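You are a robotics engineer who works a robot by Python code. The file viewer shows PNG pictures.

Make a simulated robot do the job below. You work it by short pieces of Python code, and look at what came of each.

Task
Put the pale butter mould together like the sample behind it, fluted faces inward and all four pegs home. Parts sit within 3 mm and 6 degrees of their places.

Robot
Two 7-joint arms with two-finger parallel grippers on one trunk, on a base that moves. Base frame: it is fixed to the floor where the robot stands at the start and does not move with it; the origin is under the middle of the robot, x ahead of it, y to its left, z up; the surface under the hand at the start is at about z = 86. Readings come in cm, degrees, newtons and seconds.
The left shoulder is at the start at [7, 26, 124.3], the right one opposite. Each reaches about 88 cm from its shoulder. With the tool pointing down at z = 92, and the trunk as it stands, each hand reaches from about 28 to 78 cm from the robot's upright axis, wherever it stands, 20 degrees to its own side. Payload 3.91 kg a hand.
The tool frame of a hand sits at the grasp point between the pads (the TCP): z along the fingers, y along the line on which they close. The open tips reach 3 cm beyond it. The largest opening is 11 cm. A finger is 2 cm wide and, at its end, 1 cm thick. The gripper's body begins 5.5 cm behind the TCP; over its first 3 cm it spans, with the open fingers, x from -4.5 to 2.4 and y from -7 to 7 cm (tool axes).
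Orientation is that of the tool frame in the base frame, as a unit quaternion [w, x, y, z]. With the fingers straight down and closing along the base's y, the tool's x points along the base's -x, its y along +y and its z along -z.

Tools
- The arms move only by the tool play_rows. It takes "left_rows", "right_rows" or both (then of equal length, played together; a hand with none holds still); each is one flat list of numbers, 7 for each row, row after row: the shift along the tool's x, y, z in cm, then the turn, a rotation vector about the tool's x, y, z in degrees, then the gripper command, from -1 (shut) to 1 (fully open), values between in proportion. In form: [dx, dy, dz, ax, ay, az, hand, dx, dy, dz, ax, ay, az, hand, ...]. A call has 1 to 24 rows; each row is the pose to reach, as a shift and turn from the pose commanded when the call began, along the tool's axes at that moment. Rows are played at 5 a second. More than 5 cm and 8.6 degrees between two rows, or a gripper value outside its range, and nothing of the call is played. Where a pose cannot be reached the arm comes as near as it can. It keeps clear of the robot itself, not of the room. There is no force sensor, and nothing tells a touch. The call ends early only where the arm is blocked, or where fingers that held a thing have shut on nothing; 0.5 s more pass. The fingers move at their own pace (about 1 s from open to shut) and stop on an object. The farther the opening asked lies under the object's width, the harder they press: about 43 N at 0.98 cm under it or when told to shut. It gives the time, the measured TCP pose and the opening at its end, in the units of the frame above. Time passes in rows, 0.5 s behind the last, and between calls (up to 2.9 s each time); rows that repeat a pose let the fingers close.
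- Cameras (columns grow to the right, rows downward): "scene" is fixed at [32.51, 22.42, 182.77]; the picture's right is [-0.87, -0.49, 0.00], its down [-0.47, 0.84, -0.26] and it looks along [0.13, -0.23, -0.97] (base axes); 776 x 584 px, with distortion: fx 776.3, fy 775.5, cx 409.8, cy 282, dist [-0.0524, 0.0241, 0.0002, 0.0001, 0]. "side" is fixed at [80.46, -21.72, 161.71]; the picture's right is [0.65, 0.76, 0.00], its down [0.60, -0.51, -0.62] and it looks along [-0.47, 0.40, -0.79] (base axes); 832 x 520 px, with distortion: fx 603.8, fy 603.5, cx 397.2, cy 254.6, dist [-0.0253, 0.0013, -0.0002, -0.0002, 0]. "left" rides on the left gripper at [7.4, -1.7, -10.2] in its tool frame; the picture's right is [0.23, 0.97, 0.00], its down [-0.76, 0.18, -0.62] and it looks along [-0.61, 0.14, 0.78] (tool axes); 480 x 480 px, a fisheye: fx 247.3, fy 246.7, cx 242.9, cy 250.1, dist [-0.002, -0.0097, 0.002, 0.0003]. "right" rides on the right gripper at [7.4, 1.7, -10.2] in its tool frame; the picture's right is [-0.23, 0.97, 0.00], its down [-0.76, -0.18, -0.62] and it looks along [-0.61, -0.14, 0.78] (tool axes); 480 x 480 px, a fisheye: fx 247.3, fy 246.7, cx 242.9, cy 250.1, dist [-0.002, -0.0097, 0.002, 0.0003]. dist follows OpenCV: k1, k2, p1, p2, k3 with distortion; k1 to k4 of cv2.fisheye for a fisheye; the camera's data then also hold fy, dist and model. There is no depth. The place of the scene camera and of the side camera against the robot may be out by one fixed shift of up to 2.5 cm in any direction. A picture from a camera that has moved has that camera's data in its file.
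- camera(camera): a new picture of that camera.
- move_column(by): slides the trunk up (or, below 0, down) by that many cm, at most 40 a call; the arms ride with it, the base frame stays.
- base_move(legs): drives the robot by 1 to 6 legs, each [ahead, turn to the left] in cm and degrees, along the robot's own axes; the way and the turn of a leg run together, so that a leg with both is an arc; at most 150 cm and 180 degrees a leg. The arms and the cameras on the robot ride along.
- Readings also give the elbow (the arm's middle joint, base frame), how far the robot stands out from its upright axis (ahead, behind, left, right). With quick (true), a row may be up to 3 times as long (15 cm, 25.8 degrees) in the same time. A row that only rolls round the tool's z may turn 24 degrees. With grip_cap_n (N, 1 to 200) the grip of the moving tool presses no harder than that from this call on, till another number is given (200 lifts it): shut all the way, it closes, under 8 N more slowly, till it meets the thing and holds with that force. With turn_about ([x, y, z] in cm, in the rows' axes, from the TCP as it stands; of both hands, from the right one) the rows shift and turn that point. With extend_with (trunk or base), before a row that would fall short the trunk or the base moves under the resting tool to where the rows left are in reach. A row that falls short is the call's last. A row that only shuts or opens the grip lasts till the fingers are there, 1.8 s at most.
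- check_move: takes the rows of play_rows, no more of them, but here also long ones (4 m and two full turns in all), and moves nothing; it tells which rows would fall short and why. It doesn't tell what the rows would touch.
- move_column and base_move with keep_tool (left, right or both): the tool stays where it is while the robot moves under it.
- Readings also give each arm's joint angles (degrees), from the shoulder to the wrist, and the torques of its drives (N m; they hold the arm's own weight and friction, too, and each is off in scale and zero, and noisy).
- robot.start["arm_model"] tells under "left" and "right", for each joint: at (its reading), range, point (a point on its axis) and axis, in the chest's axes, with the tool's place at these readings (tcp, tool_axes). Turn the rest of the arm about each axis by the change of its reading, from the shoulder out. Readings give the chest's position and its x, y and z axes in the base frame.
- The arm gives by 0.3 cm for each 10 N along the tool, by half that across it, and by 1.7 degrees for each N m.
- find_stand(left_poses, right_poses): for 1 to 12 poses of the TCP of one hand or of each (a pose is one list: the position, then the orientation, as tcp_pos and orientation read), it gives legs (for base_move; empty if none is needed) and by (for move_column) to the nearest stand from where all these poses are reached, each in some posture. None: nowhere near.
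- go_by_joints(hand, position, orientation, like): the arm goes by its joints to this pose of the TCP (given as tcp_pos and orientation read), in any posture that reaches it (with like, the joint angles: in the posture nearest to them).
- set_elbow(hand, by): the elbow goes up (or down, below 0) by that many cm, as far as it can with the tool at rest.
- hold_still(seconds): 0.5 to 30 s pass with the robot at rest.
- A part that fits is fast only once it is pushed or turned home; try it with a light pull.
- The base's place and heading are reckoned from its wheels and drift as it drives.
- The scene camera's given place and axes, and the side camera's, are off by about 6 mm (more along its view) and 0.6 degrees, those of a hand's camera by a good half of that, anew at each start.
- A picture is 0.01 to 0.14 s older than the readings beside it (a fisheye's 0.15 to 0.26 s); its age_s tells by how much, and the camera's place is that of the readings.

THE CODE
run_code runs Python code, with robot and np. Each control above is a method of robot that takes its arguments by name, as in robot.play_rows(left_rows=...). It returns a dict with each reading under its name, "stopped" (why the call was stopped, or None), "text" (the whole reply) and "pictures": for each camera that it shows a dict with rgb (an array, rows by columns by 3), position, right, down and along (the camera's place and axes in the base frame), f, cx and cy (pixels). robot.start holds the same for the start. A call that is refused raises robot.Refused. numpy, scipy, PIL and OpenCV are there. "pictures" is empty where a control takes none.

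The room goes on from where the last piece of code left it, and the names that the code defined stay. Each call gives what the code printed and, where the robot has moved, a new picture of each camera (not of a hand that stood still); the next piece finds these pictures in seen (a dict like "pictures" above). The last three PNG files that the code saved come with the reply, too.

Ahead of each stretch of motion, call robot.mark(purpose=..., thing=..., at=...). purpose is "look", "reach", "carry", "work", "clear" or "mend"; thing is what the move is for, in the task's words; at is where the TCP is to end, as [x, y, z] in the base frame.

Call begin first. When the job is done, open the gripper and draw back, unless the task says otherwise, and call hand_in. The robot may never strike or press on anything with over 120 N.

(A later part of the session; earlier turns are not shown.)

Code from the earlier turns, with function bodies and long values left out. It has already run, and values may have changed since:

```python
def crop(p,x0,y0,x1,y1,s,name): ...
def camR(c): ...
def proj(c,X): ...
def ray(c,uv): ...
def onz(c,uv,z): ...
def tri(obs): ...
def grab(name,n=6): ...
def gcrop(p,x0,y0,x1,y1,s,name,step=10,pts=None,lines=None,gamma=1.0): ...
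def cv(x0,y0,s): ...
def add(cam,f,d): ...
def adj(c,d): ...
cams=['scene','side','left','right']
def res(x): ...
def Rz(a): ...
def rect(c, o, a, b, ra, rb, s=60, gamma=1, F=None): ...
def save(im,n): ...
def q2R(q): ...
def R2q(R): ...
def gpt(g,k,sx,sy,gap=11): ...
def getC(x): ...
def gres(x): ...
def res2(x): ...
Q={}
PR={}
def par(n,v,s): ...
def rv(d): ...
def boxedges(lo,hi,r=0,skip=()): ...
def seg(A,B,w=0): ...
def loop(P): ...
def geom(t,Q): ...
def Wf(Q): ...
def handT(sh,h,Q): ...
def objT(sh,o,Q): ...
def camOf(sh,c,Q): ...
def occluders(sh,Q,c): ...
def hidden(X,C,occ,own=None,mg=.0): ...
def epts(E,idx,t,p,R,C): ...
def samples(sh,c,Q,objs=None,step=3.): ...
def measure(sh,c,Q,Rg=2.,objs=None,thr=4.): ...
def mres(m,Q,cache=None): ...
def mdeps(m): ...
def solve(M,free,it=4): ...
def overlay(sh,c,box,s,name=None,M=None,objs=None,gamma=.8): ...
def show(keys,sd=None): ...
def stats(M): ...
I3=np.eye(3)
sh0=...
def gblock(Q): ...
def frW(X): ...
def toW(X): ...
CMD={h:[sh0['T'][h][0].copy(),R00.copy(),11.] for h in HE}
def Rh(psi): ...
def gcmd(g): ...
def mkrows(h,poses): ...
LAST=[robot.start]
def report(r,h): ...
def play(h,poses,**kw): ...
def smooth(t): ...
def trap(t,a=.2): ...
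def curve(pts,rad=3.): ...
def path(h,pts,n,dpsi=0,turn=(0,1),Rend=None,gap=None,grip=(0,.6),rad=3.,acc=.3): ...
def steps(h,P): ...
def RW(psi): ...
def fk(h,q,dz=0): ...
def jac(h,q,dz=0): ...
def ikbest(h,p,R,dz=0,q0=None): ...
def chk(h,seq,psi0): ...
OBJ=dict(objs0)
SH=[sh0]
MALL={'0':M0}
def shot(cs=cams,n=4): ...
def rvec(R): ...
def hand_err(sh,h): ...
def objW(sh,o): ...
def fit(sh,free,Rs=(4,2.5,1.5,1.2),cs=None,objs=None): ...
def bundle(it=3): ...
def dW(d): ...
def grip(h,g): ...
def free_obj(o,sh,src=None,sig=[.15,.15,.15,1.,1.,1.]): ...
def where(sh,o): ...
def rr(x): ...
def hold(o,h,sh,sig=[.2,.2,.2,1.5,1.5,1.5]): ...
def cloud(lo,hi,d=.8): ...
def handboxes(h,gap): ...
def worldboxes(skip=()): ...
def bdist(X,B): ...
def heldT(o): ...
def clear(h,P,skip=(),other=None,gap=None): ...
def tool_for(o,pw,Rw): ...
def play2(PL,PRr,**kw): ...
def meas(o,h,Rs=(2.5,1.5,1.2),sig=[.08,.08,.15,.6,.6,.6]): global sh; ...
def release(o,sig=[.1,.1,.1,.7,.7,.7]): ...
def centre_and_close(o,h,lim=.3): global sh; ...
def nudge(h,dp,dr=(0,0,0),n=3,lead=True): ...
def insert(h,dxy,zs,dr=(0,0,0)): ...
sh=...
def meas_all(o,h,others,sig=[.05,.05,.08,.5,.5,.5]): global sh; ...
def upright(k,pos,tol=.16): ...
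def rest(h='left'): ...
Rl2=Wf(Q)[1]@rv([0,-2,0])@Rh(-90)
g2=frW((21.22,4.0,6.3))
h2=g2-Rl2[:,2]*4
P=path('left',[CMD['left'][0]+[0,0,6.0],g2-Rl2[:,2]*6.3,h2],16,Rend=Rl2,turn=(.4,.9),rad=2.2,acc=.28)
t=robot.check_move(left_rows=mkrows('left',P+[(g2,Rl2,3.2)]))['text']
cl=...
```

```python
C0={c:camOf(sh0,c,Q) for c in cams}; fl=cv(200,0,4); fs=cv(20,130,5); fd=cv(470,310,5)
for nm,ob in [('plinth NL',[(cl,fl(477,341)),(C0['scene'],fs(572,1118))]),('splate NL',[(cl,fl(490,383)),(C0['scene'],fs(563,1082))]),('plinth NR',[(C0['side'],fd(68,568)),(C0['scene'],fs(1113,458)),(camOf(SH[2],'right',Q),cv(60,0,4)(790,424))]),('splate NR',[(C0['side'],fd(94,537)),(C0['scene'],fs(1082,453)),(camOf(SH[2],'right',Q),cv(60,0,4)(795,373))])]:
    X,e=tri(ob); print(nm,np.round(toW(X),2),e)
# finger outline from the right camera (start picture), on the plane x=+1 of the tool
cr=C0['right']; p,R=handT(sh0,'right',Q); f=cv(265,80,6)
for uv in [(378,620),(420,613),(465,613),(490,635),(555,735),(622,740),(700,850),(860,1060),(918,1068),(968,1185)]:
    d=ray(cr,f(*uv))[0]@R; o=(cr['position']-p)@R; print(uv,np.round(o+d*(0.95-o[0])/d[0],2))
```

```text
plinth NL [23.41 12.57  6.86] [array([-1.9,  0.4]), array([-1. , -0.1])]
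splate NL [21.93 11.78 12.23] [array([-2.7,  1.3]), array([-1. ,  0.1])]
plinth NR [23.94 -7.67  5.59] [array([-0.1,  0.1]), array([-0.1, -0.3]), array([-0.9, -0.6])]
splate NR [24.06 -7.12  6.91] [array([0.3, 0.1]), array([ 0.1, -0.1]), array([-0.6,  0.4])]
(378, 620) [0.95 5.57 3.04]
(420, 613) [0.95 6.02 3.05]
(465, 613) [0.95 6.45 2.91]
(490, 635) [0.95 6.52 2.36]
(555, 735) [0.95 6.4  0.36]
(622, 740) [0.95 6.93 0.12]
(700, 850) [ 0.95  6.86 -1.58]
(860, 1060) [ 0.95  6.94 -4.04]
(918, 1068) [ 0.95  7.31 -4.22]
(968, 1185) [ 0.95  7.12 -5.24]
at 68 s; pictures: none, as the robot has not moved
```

```python
zW=Q['W'][2]
print('plinth',toW(onz(cl,fl(477,341),zW+5.78)),toW(onz(cl,fl(378,337),zW-1.36)),'plate',toW(onz(cl,fl(500,387),zW+7.15)))
p0,R0,_=CMD['left']; ax=R0[:,2]
P=[(p0+ax*d,R0,2.0) for d in (.15,.45,.85,1.3,1.8,2.2,2.4)]
r=play('left',P); rest()
sh=shot(); fit(sh,list(sh['hp'].values())); hand_err(sh,'left'); p,R=handT(sh,'left',Q); g=LAST[0]['left_finger_gap']/2
for nm,a in [('far pad tip',(0,g,3)),('tip outer',(0,g+1,3)),('thick outer',(0,g+1.45,.3)),('rail',(0,5.5,-5.4))]: print(nm,np.round(toW(p+R@a),2))
```

```text
plinth [[23.85213102 12.72722208  5.78      ]] [[24.0140278  12.66100775 -1.36      ]] plate [[23.92558672 12.08816194  7.15      ]]
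left t 69.8 stopped None W [21.22  3.92  7.74] read-cmd(W) [ 0.06 -0.08 -0.16] [-0.14  0.13 -0.09] gap 2.02
  q [100.2, 6.6, -122.4, 58.8, -66.3, 23.2, 48.5] tau [22.82, 1.25, 7.29, -4.1, 0.11, -0.07, -0.24] elbow [44.58, 27.71, 129.49] chest [0.03, 0.09, 124.31]
left t 70.3 stopped None W [21.22  3.92  7.76] read-cmd(W) [ 0.06 -0.08 -0.14] [-0.3   0.12 -0.09] gap 2.02
  q [100.3, 6.6, -122.3, 58.9, -66.3, 23.2, 48.5] tau [23.1, 1.98, 8.05, -4.6, 0.03, 0.03, -0.11] elbow [44.58, 27.71, 129.49] chest [0.02, 0.1, 124.31]
{('28', 'scene'): (506, 0.12), ('28', 'side'): (622, 0.11), ('28', 'left'): (364, 0.28), ('28', 'right'): (386, 0.14)}
28 left true W [21.29  3.92  7.73] true-cmd [ 0.13 -0.08 -0.16] [-0.27  0.26  0.02]
far pad tip [22.39  3.9   4.77]
tip outer [23.39  3.91  4.8 ]
thick outer [23.76  3.92  7.51]
rail [26.63  3.95 13.3 ]
at 70 s; pictures: scene, left, side
```

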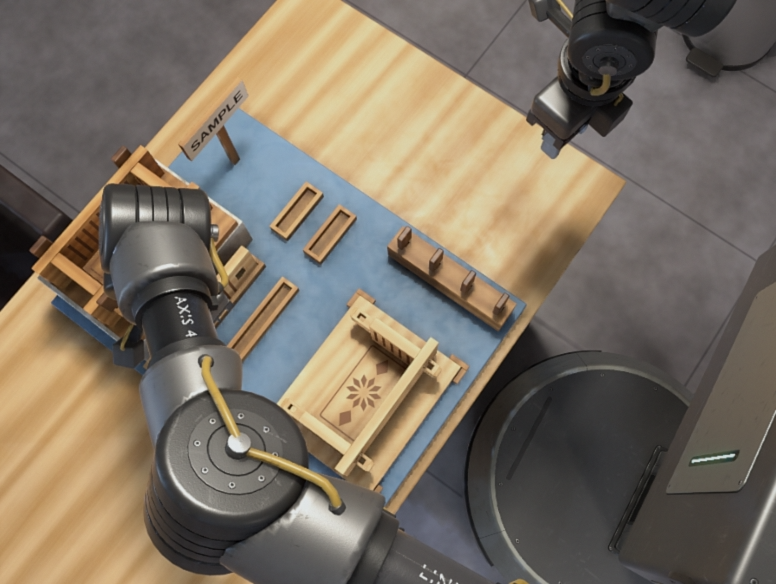

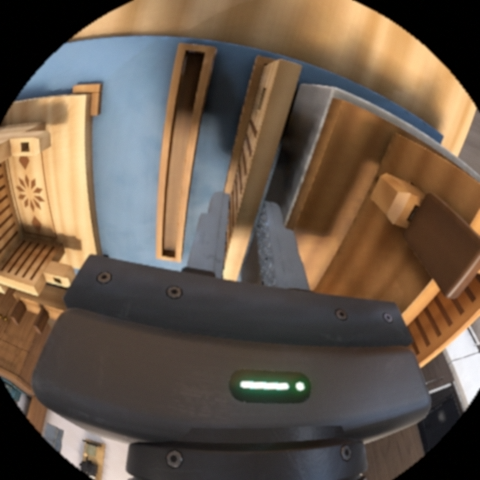

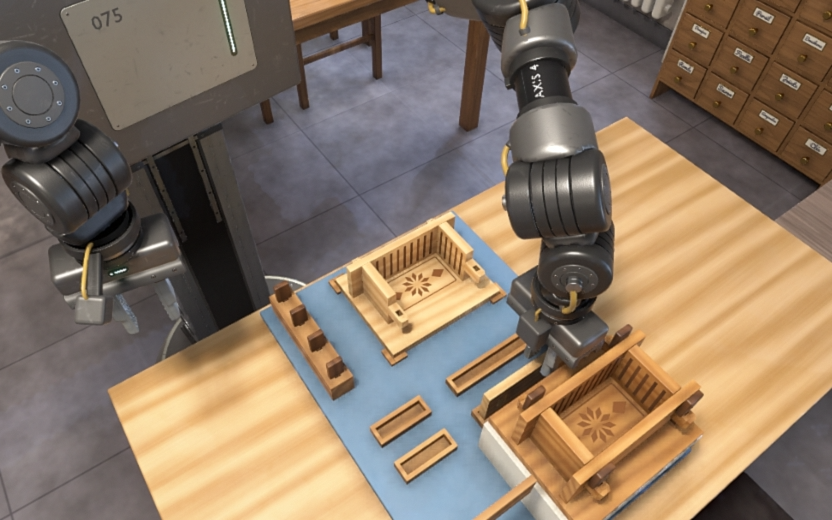

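```python
P=nudge('left',(-.06,.06,-1.3),(.2,0,0),4); P+=[(P[-1][0],P[-1][1],0)]
r=play('left',P); rest()
sh=shot(); hp=list(sh['hp'].values()); fit(sh,hp,objs=[k for k in OBJ if k!='s2'])
n=hold('s2','left',sh,[.15,.05,.15,.5,.7,.5]); Q[n][[1,3,5]]=0; PR[n][0][[1,3,5]]=0
sd=fit(sh,hp+[n],(3,2,1.2)); show([n],sd); hand_err(sh,'left'); where(sh,'s2')
```

```text
left t 71.9 stopped None W [21.14  4.09  6.57] read-cmd(W) [ 0.04  0.03 -0.03] [-0.15 -0.35 -0.01] gap 1.16
  q [99.1, 7.1, -122.2, 59.6, -65.4, 21.4, 49.0] tau [23.29, 1.76, 7.74, -4.31, -0.04, 0.14, -0.21] elbow [44.63, 28.05, 128.62] chest [0.03, 0.1, 124.31]
left t 72.4 stopped None W [21.14  4.06  6.56] read-cmd(W) [ 0.03  0.   -0.04] [-0.16 -0.19 -0.01] gap 1.16
  q [99.1, 7.1, -122.2, 59.6, -65.5, 21.4, 49.0] tau [22.5, 0.95, 7.58, -3.79, -0.02, 0.15, -0.26] elbow [44.63, 28.05, 128.62] chest [0.03, 0.1, 124.31]
{('29', 'scene'): (507, 0.12), ('29', 'side'): (590, 0.12), ('29', 'left'): (254, 0.22), ('29', 'right'): (384, 0.14)}
{('29', 'scene'): (513, 0.12), ('29', 'side'): (620, 0.12), ('29', 'left'): (295, 0.21), ('29', 'right'): (384, 0.14)}
p_s2_hl29 [-0.07, -0.02, 0.95, 0.09, -0.07, 0.14] +-[0.01, 0.01, 0.04, 0.25, 0.27, 0.07]
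29 left true W [21.17  4.07  6.5 ] true-cmd [ 0.06  0.01 -0.1 ] [-0.19 -0.17  0.04]
s2 W [21.18  4.    5.55] rot [-0.06 -2.08 -0.09]
at 72 s; pictures: scene, left, side
```

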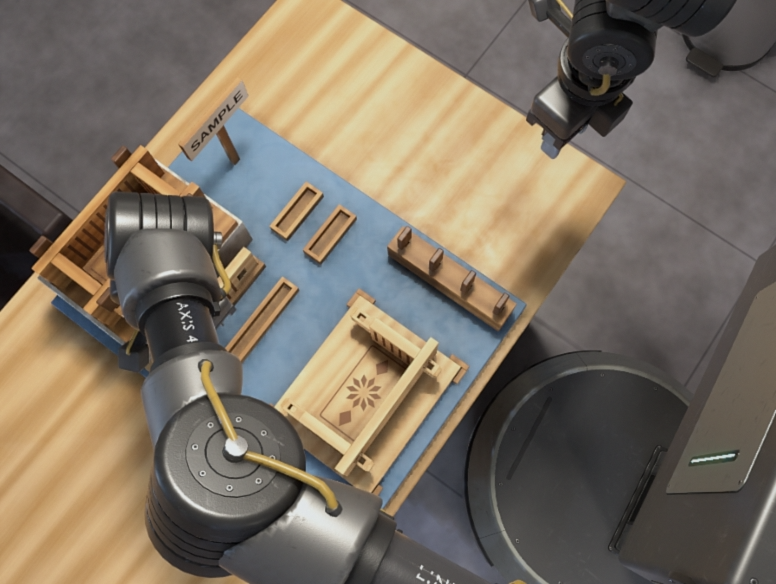

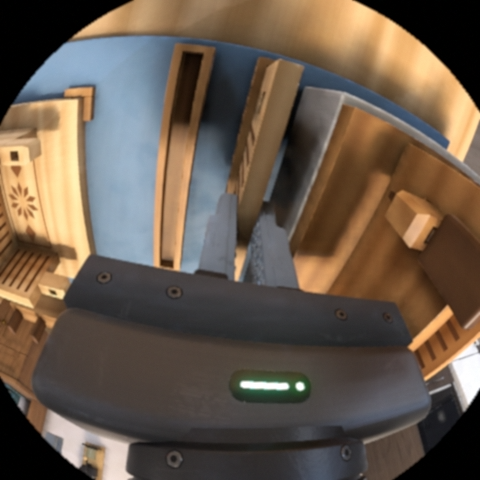

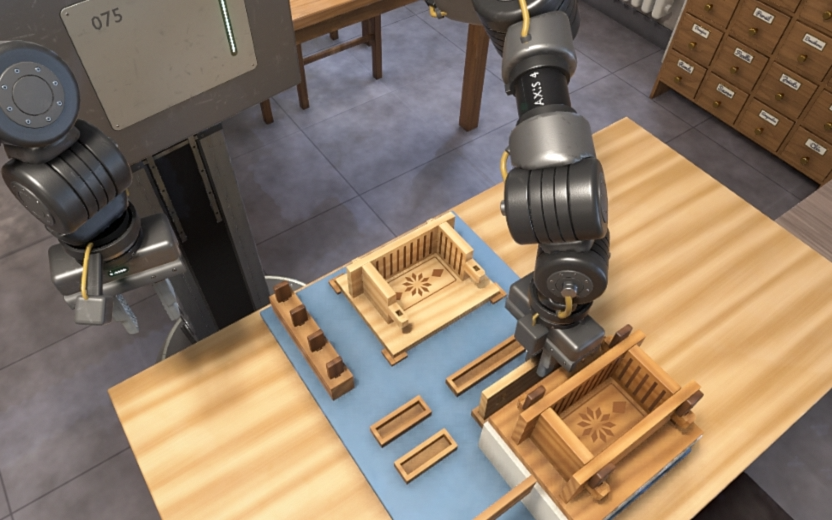

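```python
pt,Rt=tool_for('s2',(7.55,0.0,6.95),I3)
p0=CMD['left'][0]
P=path('left',[p0+dW((-.08,0,2.5)),pt+dW((1.5,0,1.0)),pt],15,Rend=Rt,turn=(.35,.8),rad=1.0,acc=.35); steps('left',P); clear('left',P,gap=1.14)
print([np.round(toW(p[0]),1).tolist() for p in P[:7]])
t=robot.check_move(left_rows=mkrows('left',P))['text']; print(t)
if 'every row' in t:
    robot.mark(purpose='carry',thing='second long side to the far tenons',at=pt.tolist())
    r=play('left',P); rest()
    meas_all('s2','left',['e1','e2']); show([OBJ['s2'][1]])
    overlay(sh,'left',(20,0,400,330),3,'a.png',MALL[sh['name']]);overlay(sh,'side',(330,200,530,370),6,'b.png',MALL[sh['name']])
```

```text
max step 1.69 0.32
left 1:-0.3 s2/ts2.0 | 2:-0.3 s2/ts2.0 | 3:0.5 s2/ts2.0 | 4:1.4 f+/plinth | 5:1.6 s2/ts2.0 | 6:1.5 s2/ts1.0 | 7:1.5 s2/ts1.0 | 8:1.5 s2/ts1.0 | 9:1.9 s2/ts1.0 | 10:2.8 s2/table | 11:2.1 s2/plate.0 | 12:1.3 s2/plate.0 | 13:0.8 s2/plate.0 | 14:0.5 s2/plate.0 | 15:0.4 s2/plate.0
[[21.1, 4.1, 6.8], [21.1, 4.1, 7.2], [21.1, 4.1, 8.0], [20.6, 3.9, 9.0], [19.2, 3.5, 9.1], [17.6, 2.9, 9.0], [16.0, 2.4, 9.0]]
every row is in reach
left t 75.7 stopped None W [7.68 0.07 7.78] read-cmd(W) [ 0.12  0.   -0.12] [ 0.09  0.1  -0.22] gap 1.16
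  q [102.6, 16.6, -113.5, 100.1, -68.6, 8.4, 76.3] tau [19.87, 1.92, 10.36, -2.95, -0.01, -0.05, -0.14] elbow [43.09, 34.25, 131.48] chest [-0.0, -0.03, 124.35]
left t 76.2 stopped None W [7.7  0.07 7.8 ] read-cmd(W) [ 0.14  0.   -0.1 ] [ 0.09  0.1  -0.22] gap 1.16
  q [102.6, 16.6, -113.5, 100.1, -68.6, 8.5, 76.3] tau [20.39, 0.88, 10.76, -3.06, -0.08, 0.1, -0.13] elbow [43.09, 34.25, 131.48] chest [-0.0, -0.03, 124.35]
{('30', 'scene'): (341, 0.13), ('30', 'side'): (461, 0.1), ('30', 'left'): (474, 0.16), ('30', 'right'): (359, 0.15)}
{('30', 'scene'): (344, 0.12), ('30', 'side'): (515, 0.11), ('30', 'left'): (510, 0.14), ('30', 'right'): (381, 0.14)}
30 left true W [7.54 0.16 7.74] true-cmd [-0.03  0.09 -0.16] [-0.    0.07 -0.14]
s2 W [7.54 0.1  6.73] rot [ 0.04 -0.28 -0.09]
e1 W [ 0.05 -6.75  6.57] rot [ 0.52  0.19 -0.08]
e2 W [0.03 6.67 6.55] rot [-0.15 -0.05  0.23]
p_s2_hl30 [-0.06, 0.0, 1.01, -0.26, -0.03, 0.08]
at 76 s; pictures: scene, left, side, a.png, b.png
```

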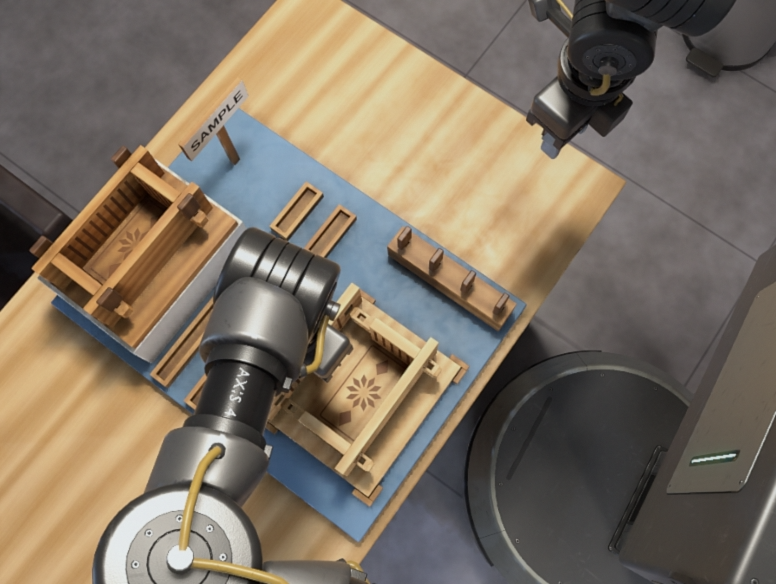

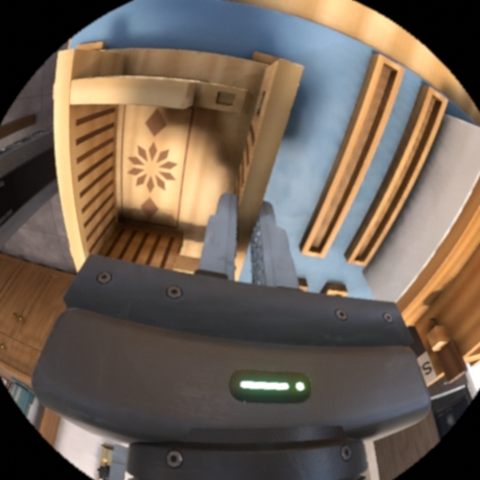

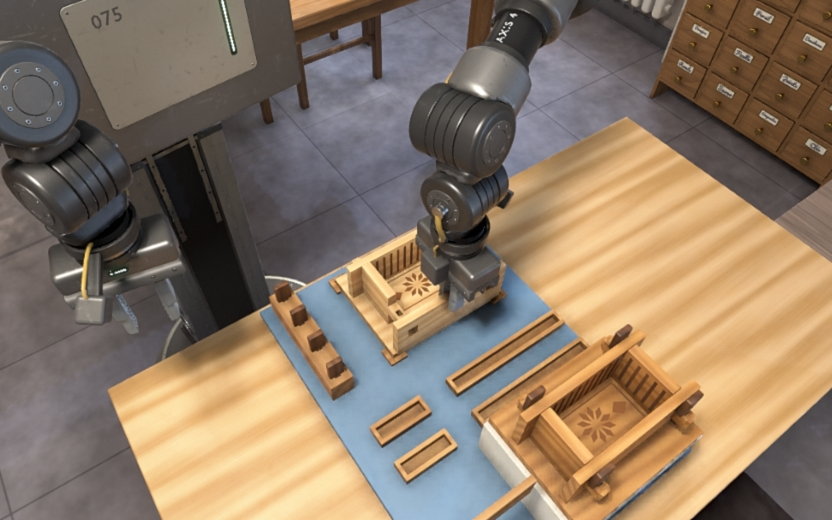

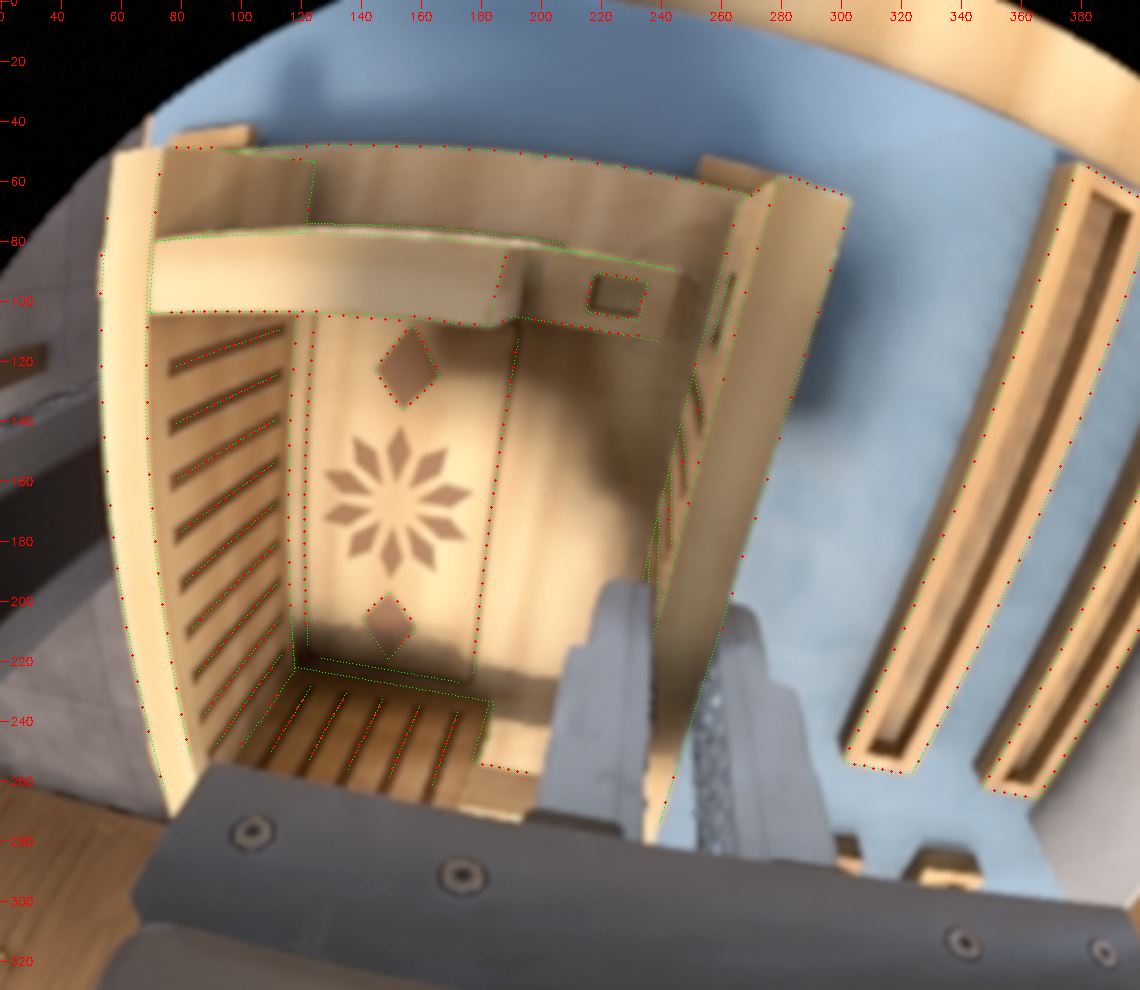

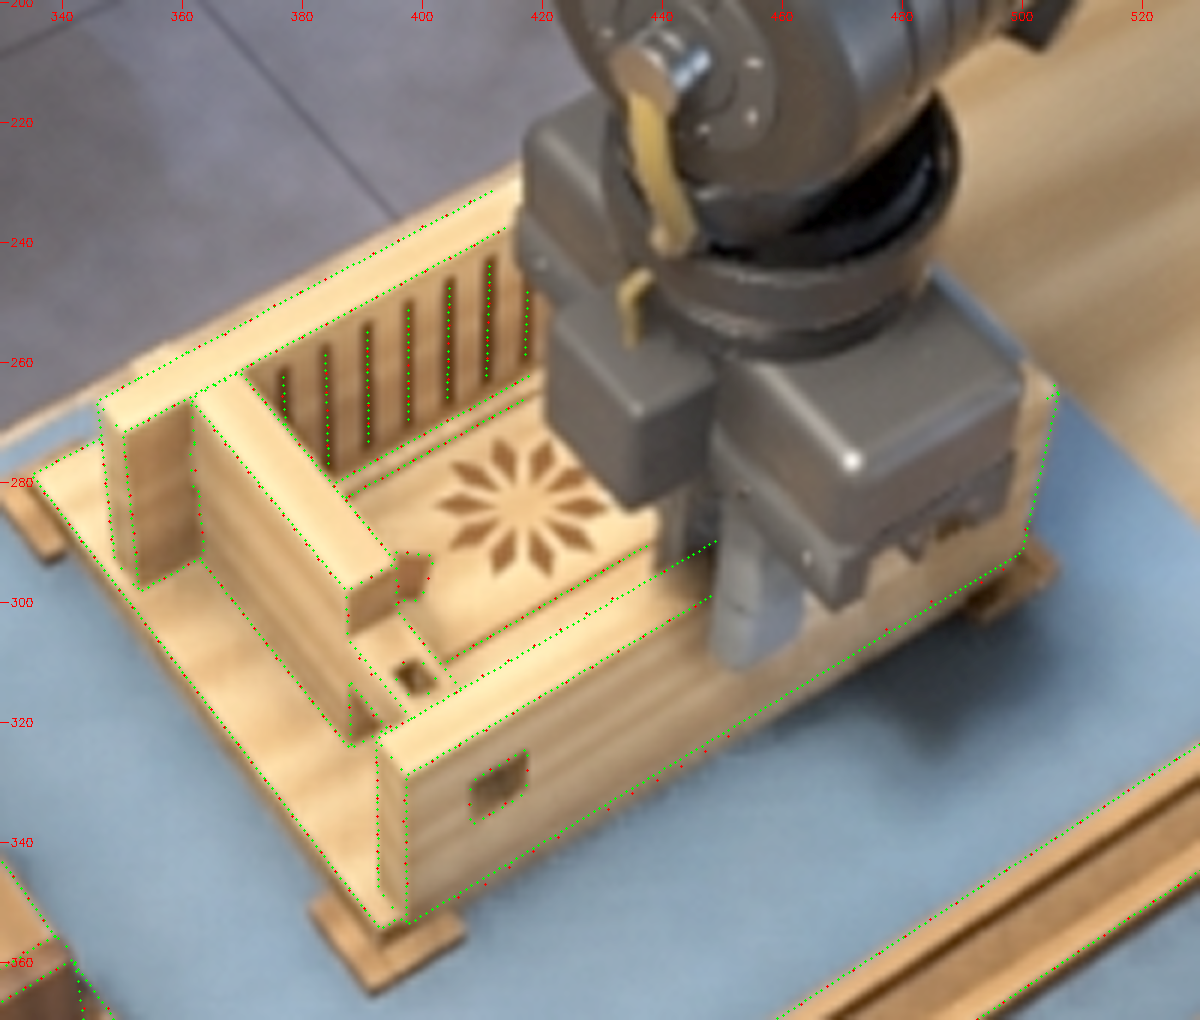

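```python
robot.mark(purpose='work',thing='second long side, slid onto the far tenons',at=tool_for('s2',(3.87,-.04,6.6),I3)[0].tolist())
p0,R0,g=CMD['left']
P=[(p0+dW((-d,-.13,-.12)),rv(dW((0,.15,.05)))@R0,g) for d in (.08,.25,.6,1.0,1.4,1.6)]
r=play('left',P); rest()
meas_all('s2','left',['e1','e2','s1'])
if upright('e1',(0.03,-6.72,6.57)) and upright('e2',(0.03,6.7,6.57)):
    p,R=objW(sh,'s2')
    r=play('left',nudge('left',(3.89-p[0],np.clip(-.04-p[1],-.06,.06),np.clip(6.61-p[2],-.05,.05)),(0,0,0),6,lead=False)); rest()
    meas_all('s2','left',['e1','e2','s1'])
overlay(sh,'left',(60,20,340,260),4,'a.png',MALL[sh['name']])
```

```text
left t 77.7 stopped None W [5.99 0.   7.72] read-cmd(W) [ 0.02  0.07 -0.06] [ 0.1  -0.21 -0.27] gap 1.16
  q [102.5, 17.4, -112.8, 103.9, -68.9, 7.0, 79.1] tau [19.22, 1.58, 10.74, -3.29, -0.01, 0.25, -0.13] elbow [43.43, 34.82, 130.94] chest [-0.02, -0.02, 124.35]
left t 78.2 stopped None W [ 6.  -0.   7.7] read-cmd(W) [ 0.03  0.06 -0.08] [ 0.09 -0.05 -0.27] gap 1.16
  q [102.5, 17.4, -112.8, 103.8, -68.9, 7.1, 79.1] tau [19.2, 0.68, 10.92, -2.73, -0.17, 0.09, -0.2] elbow [43.43, 34.82, 130.94] chest [-0.01, -0.03, 124.35]
{('31', 'scene'): (320, 0.26), ('31', 'side'): (450, 0.13), ('31', 'left'): (453, 0.19), ('31', 'right'): (366, 0.16)}
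{('31', 'scene'): (317, 0.12), ('31', 'side'): (516, 0.11), ('31', 'left'): (480, 0.12), ('31', 'right'): (380, 0.15)}
31 left true W [6.05 0.01 7.68] true-cmd [ 0.09  0.07 -0.1 ] [-0.02 -0.13 -0.2 ]
s2 W [ 6.05 -0.08  6.7 ] rot [ 0.18 -0.15 -0.01]
e1 W [ 0.02 -6.73  6.57] rot [0.76 0.1  0.25]
e2 W [-0.01  6.7   6.58] rot [-0.17 -0.22  0.28]
s1 W [-3.86 -0.06  6.59] rot [-0.14 -0.21  0.2 ]
left t 79.6 stopped None W [3.85 0.01 7.77] read-cmd(W) [0.05 0.04 0.04] [ 0.09 -0.05 -0.11] gap 1.16
  q [102.4, 18.4, -112.1, 109.1, -69.4, 5.2, 83.2] tau [18.39, 1.18, 11.06, -2.52, 0.01, 0.16, -0.19] elbow [43.07, 34.89, 131.09] chest [-0.01, -0.03, 124.35]
left t 80.1 stopped None W [3.87 0.   7.76] read-cmd(W) [0.06 0.03 0.03] [ 0.09 -0.05 -0.11] gap 1.16
  q [102.4, 18.4, -112.1, 109.1, -69.4, 5.3, 83.1] tau [17.87, 1.97, 10.09, -2.49, -0.04, 0.12, -0.18] elbow [43.07, 34.89, 131.09] chest [-0.01, -0.03, 124.35]
{('32', 'scene'): (257, 0.13), ('32', 'side'): (436, 0.12), ('32', 'left'): (389, 0.15), ('32', 'right'): (354, 0.15)}
{('32', 'scene'): (251, 0.12), ('32', 'side'): (493, 0.12), ('32', 'left'): (422, 0.11), ('32', 'right'): (380, 0.15)}
32 left true W [ 3.9  -0.05  7.58] true-cmd [ 0.1  -0.03 -0.15] [-0.01 -0.12 -0.16]
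s2 W [ 3.9  -0.13  6.62] rot [ 0.12 -0.09  0.02]
e1 W [ 0.03 -6.75  6.56] rot [ 0.6   0.16 -0.14]
e2 W [0.01 6.66 6.59] rot [-0.13 -0.1  -0.14]
s1 W [-3.84 -0.06  6.59] rot [-0.15 -0.07  0.18]
at 80 s; pictures: scene, left, side, a.png
```

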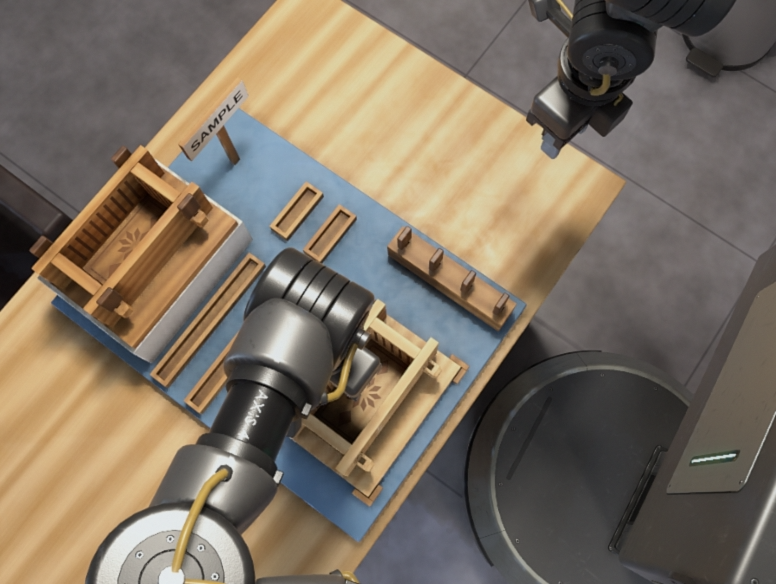

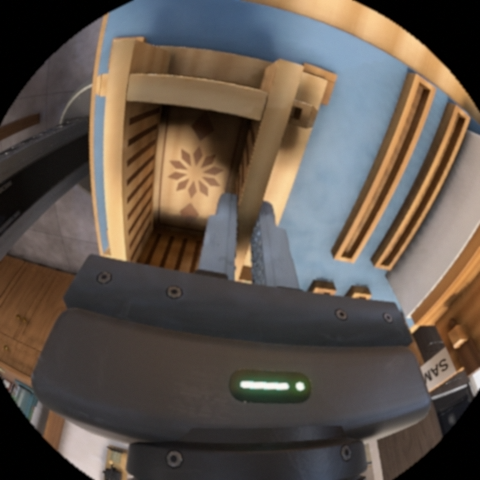

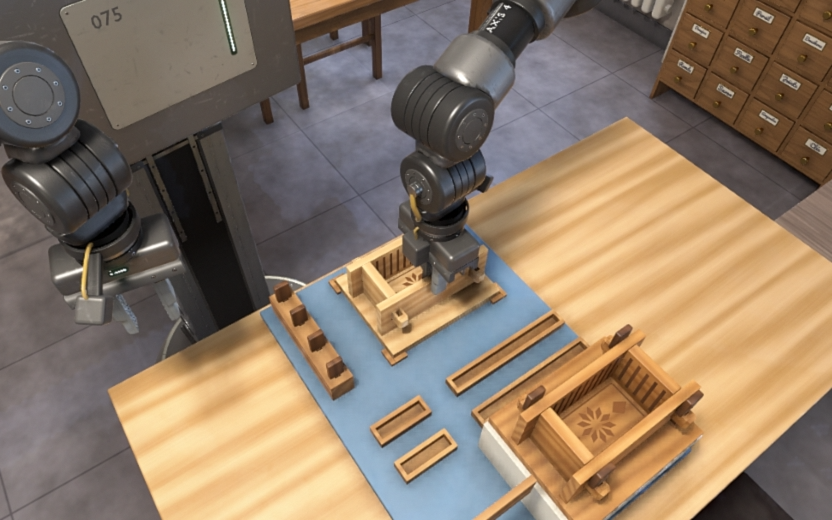

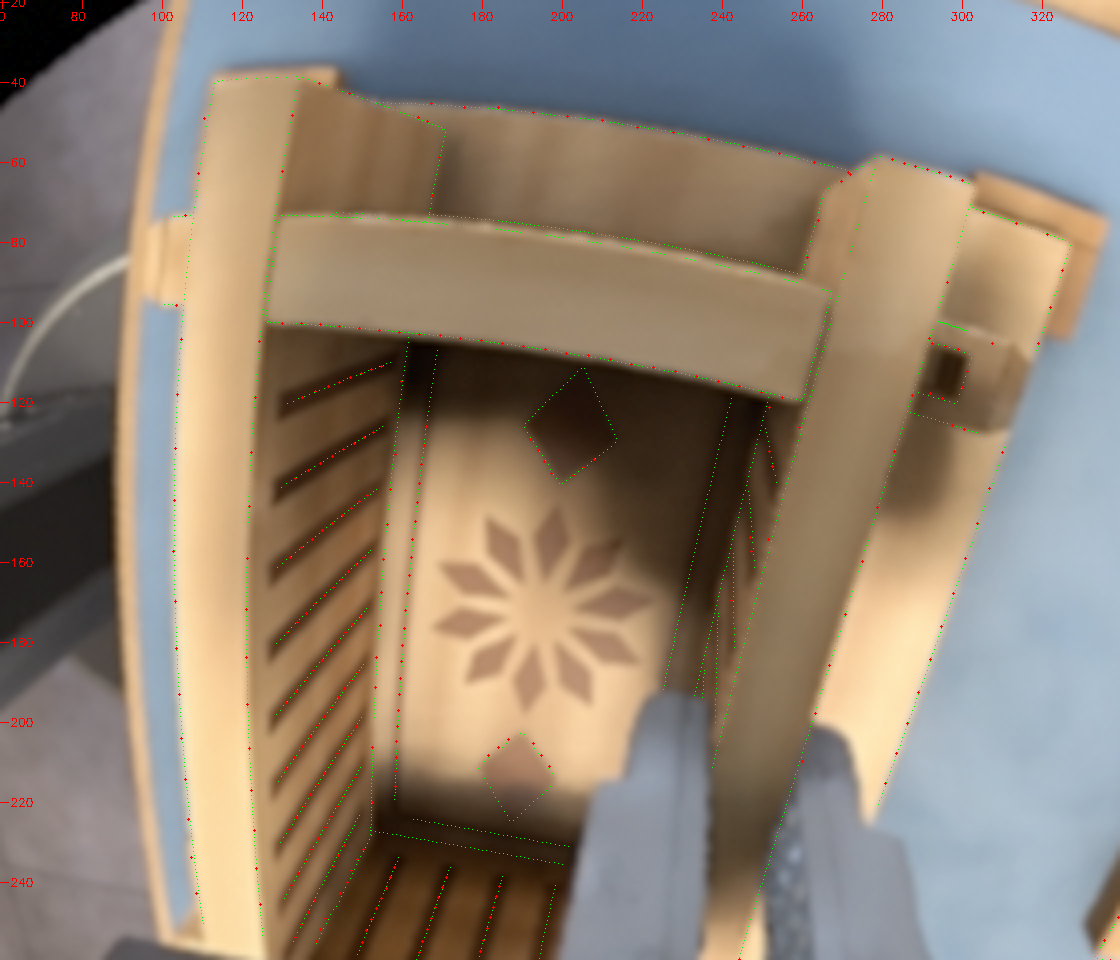

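```python
P=nudge('left',(-.04,.06,-.03),n=1); P+=[(P[-1][0],P[-1][1],2.6)]
r=play('left',P); ns2=release('s2')
pk,_=objW(sh,'k1'); print(pk); show(['d_peg'])
hk=frW(pk+[0,0,4.6])
robot.mark(purpose='reach',thing='first peg',at=frW(pk+[0,0,1.8]).tolist())
P=path('left',[CMD['left'][0]+[0,0,4.6],hk+[0,0,1.8],hk],14,Rend=RW(-90),turn=(.3,.9),rad=2,acc=.3); steps('left',P); clear('left',P)
t=robot.check_move(left_rows=mkrows('left',P))['text']; print(t)
if 'every row' in t:
    r=play('left',P); rest()
    meas_all(None,'left',['e1','e2','s1','s2'])
    pegp=[OBJ[k][1] for k in ('k1','k2','k3','k4')]
    sd=solve(MALL[sh['name']]+MALL['0']+MALL['17']+MALL['27'],pegp+['d_peg'],3); show(pegp+['d_peg'],sd)
    overlay(sh,'left',(60,40,340,280),5,'a.png',MALL[sh['name']])
```

```text
left t 80.8 stopped None W [3.75 0.07 7.59] read-cmd(W) [-0.01  0.04 -0.11] [ 0.09 -0.05 -0.11] gap 2.59
  q [102.3, 18.5, -112.0, 109.4, -69.4, 5.2, 83.3] tau [18.22, 1.2, 10.12, -2.24, -0.07, 0.08, -0.1] elbow [43.14, 35.52, 131.22] chest [-0.03, -0.03, 124.36]
[  6.96159238 -18.02918809   5.67002141]
d_peg [0.35, 1.02, 3.59, 0.06, 0.3, 0.3, 2.2] 
max step 2.4 0.03
left 1:0.6 f+/s2.0 | 2:0.6 f+/s2.0 | 3:0.9 f+/s2.0 | 4:2.5 f+/s2.0 | 5:2.7 f-/s2.0 | 6:2.6 f-/s2.0 | 7:2.6 f-/s2.0 | 8:2.6 f-/s2.0 | 9:3.3 f-/s2.0 | 10:3.7 f+/k1.0 | 11:3.5 f+/k1.0 | 12:2.9 f-/k1.0 | 13:2.2 f-/k1.0 | 14:1.9 f-/k1.0
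every row is in reach
left t 83.9 stopped None W [  6.94 -18.19  10.32] read-cmd(W) [-0.02 -0.16  0.05] [ 0.16  0.01 -0.09] gap 2.59
  q [105.2, -9.0, -111.1, 84.7, -68.1, 17.1, 87.9] tau [19.1, 3.45, 9.64, -4.65, 0.02, -0.02, -0.04] elbow [42.91, 17.26, 132.93] chest [0.12, -0.03, 124.3]
left t 84.4 stopped None W [  6.94 -18.19  10.32] read-cmd(W) [-0.02 -0.16  0.05] [0.16 0.01 0.07] gap 2.59
  q [105.2, -9.0, -111.1, 84.8, -68.1, 17.0, 88.0] tau [18.78, 3.91, 9.72, -3.8, -0.12, 0.08, -0.16] elbow [42.91, 17.26, 132.93] chest [0.12, -0.03, 124.3]
{('33', 'scene'): (86, 0.23), ('33', 'side'): (442, 0.14), ('33', 'left'): (393, 0.32), ('33', 'right'): (269, 0.28)}
{('33', 'scene'): (87, 0.21), ('33', 'side'): (445, 0.1), ('33', 'left'): (395, 0.28), ('33', 'right'): (270, 0.23)}
33 left true W [  6.97 -18.27  10.11] true-cmd [ 0.01 -0.24 -0.16] [0.2  0.08 0.04]
e1 W [-0.03 -6.75  6.59] rot [ 0.06  0.15 -0.16]
e2 W [-0.06  6.64  6.6 ] rot [-0.07  0.04 -0.14]
s1 W [-3.91 -0.06  6.58] rot [ 0.08 -0.2  -0.03]
s2 W [ 3.83 -0.13  6.6 ] rot [ 0.08 -0.25  0.02]
p_k1 [6.95, -18.06, 5.7, 0.77, 0.4, -0.06] +-[0.01, 0.02, 0.02, 0.59, 0.38, 0.59]
p_k2 [2.16, -18.09, 5.71, 0.77, 0.77, -0.75] +-[0.01, 0.02, 0.02, 0.69, 0.46, 0.71]
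p_k3 [-2.63, -18.07, 5.71, 1.08, 1.11, -0.66] +-[0.01, 0.01, 0.02, 0.54, 0.37, 0.57]
p_k4 [-7.43, -18.07, 5.66, 1.18, 1.11, -0.92] +-[0.01, 0.01, 0.02, 0.56, 0.45, 0.7]
d_peg [0.39, 1.07, 3.52, 0.15, 0.3, 0.3, 2.2] +-[0.01, 0.01, 0.07, 0.03, 0.15, 0.1, 0.0]
at 84 s; pictures: scene, left, side, a.png
```

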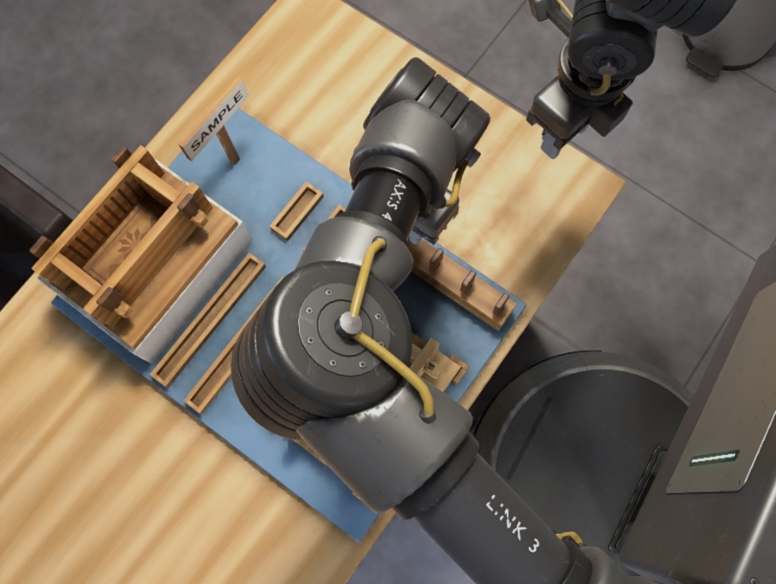

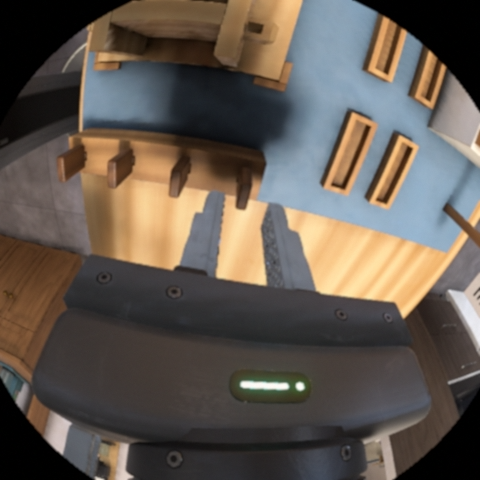

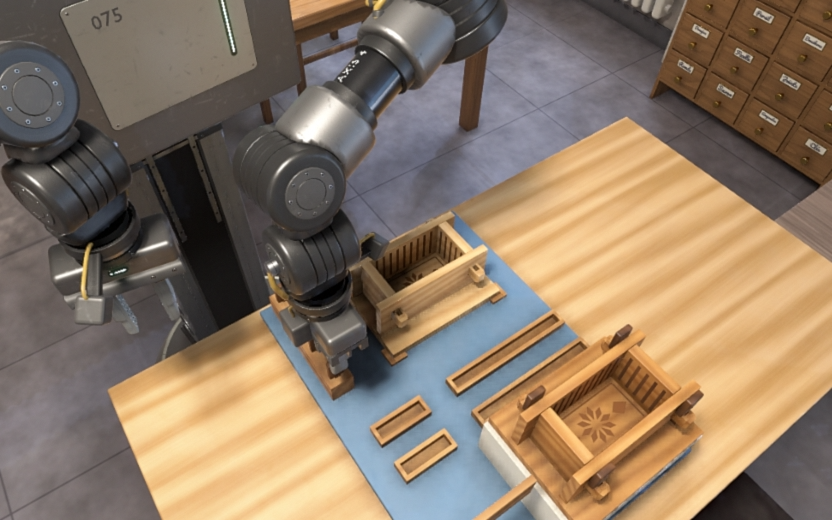

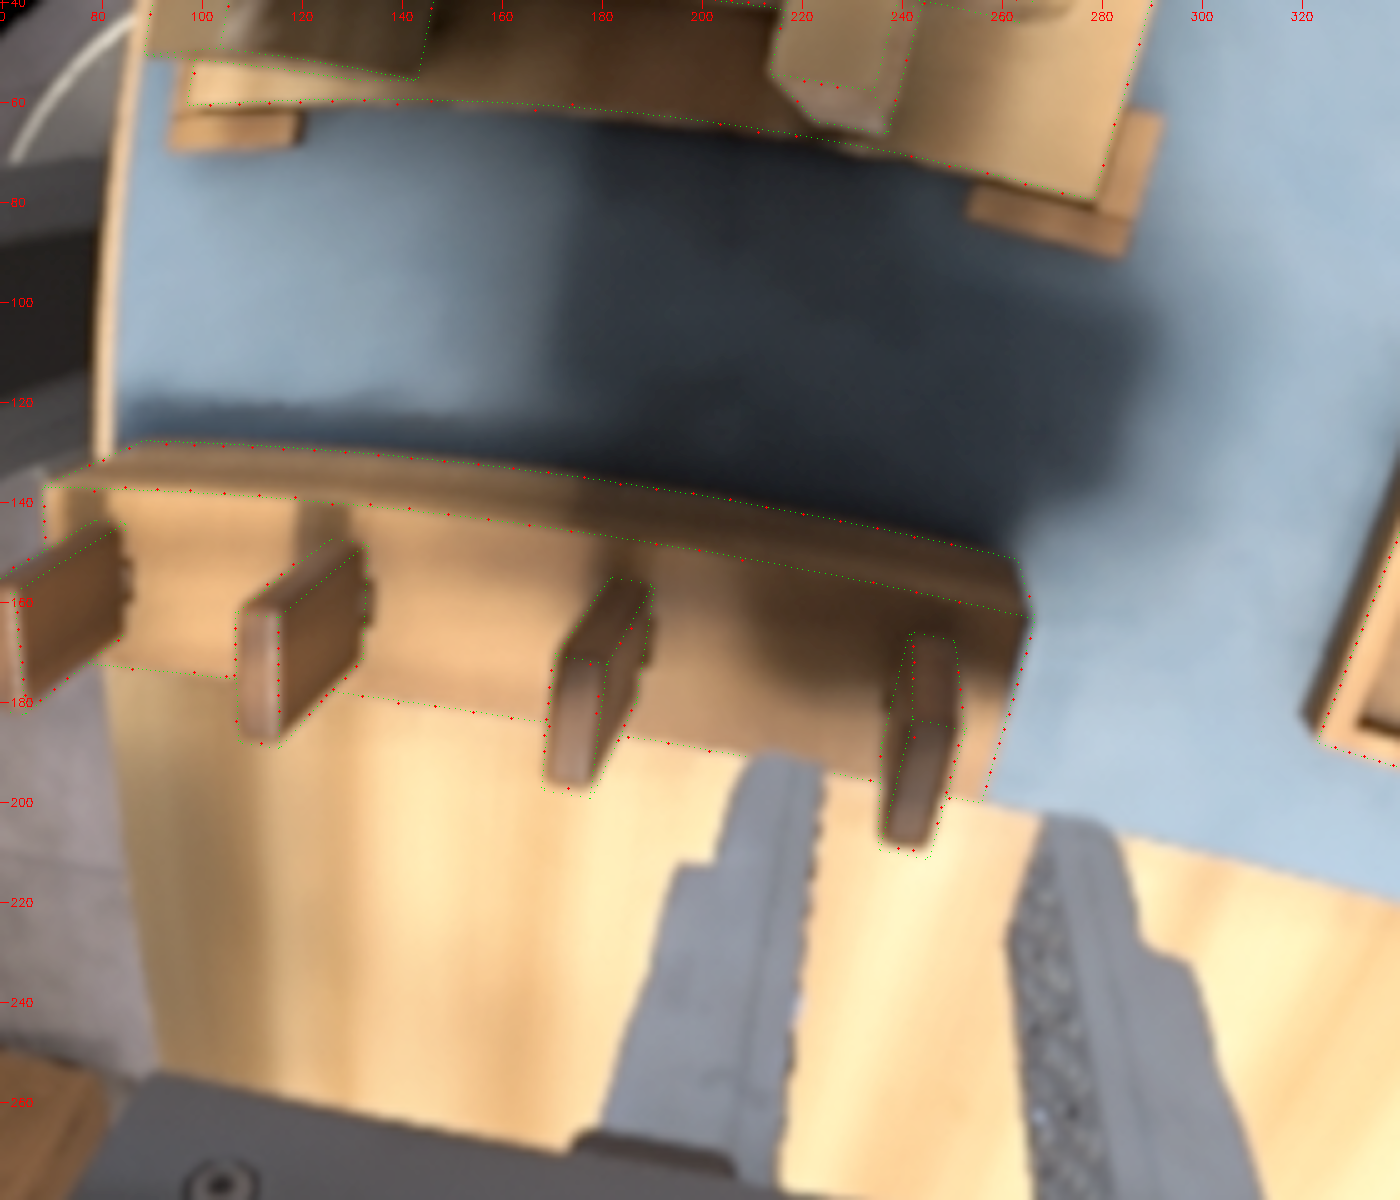

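```python
for k,u in zip(('k1','k2','k3','k4'),(6.94,2.14,-2.65,-7.45)):
    Q['p_'+k][:]=[u,-18.03,5.7,0,0,0]
Q['d_peg'][:4]=[.39,1.03,3.5,.13]
r=play('left',nudge('left',(-.02,.22,-2.62),(-.2,0,0),4)); rest()
r=centre_and_close('k1','left'); rest()
meas('k1','left',(2.5,1.5,1.2),[.05,.08,.05,.3,.3,.3])
overlay(sh,'left',(160,130,320,280),7,'a.png',MALL[sh['name']])
```

```text
left t 85.6 stopped None W [  6.85 -17.84   7.63] read-cmd(W) [-0.09 -0.03 -0.02] [ 0.06 -0.33 -0.09] gap 2.59
  q [103.0, -8.7, -113.6, 85.4, -65.1, 14.5, 88.4] tau [19.12, 3.45, 9.75, -2.85, -0.09, 0.0, -0.15] elbow [43.53, 17.38, 131.51] chest [0.13, -0.01, 124.31]
left t 86.1 stopped None W [  6.83 -17.85   7.64] read-cmd(W) [-0.11 -0.04 -0.01] [ 0.13 -0.25 -0.09] gap 2.59
  q [103.0, -8.7, -113.6, 85.4, -65.2, 14.5, 88.4] tau [19.01, 3.57, 9.28, -3.79, 0.03, 0.11, -0.17] elbow [43.53, 17.38, 131.51] chest [0.13, -0.02, 124.31]
{('34', 'scene'): (83, 0.22), ('34', 'side'): (402, 0.09), ('34', 'left'): (434, 0.3), ('34', 'right'): (252, 0.18)}
34 left true W [  6.93 -17.86   7.52] true-cmd [-0.01 -0.05 -0.13] [ 0.03 -0.13  0.  ]
part in tool [-0.17  0.01  1.82] [0.13 0.17 0.  ]
left t 86.6 stopped None W [  6.86 -17.86   7.64] read-cmd(W) [-0.08 -0.05 -0.01] [ 0.13 -0.25 -0.09] gap 0.67
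  q [103.0, -8.7, -113.6, 85.3, -65.2, 14.6, 88.4] tau [18.11, 3.0, 8.71, -3.16, 0.03, 0.1, -0.12] elbow [43.53, 17.38, 131.51] chest [0.12, -0.03, 124.31]
left t 87.1 stopped None W [  6.85 -17.86   7.64] read-cmd(W) [-0.09 -0.05 -0.01] [ 0.13 -0.25 -0.09] gap 0.66
  q [103.0, -8.7, -113.6, 85.3, -65.2, 14.6, 88.4] tau [18.79, 3.3, 9.29, -3.82, -0.01, 0.09, -0.19] elbow [43.53, 17.38, 131.51] chest [0.12, -0.03, 124.31]
{('35', 'scene'): (85, 0.22), ('35', 'side'): (407, 0.09), ('35', 'left'): (414, 0.26), ('35', 'right'): (241, 0.18)}
{('35', 'scene'): (85, 0.22), ('35', 'side'): (409, 0.09), ('35', 'left'): (421, 0.27), ('35', 'right'): (248, 0.19)}
p_k1_hl35 [-0.13, -0.02, 1.85, 0.15, 0.15, -0.01] +-[0.02, 0.03, 0.03, 0.29, 0.29, 0.3]
35 left true W [  6.95 -17.85   7.51] true-cmd [ 0.   -0.04 -0.14] [ 0.03 -0.15  0.  ]
k1 W [  6.94 -17.99   5.66] rot [-0.03 -0.01  0.01]
at 87 s; pictures: scene, left, side, a.png
```

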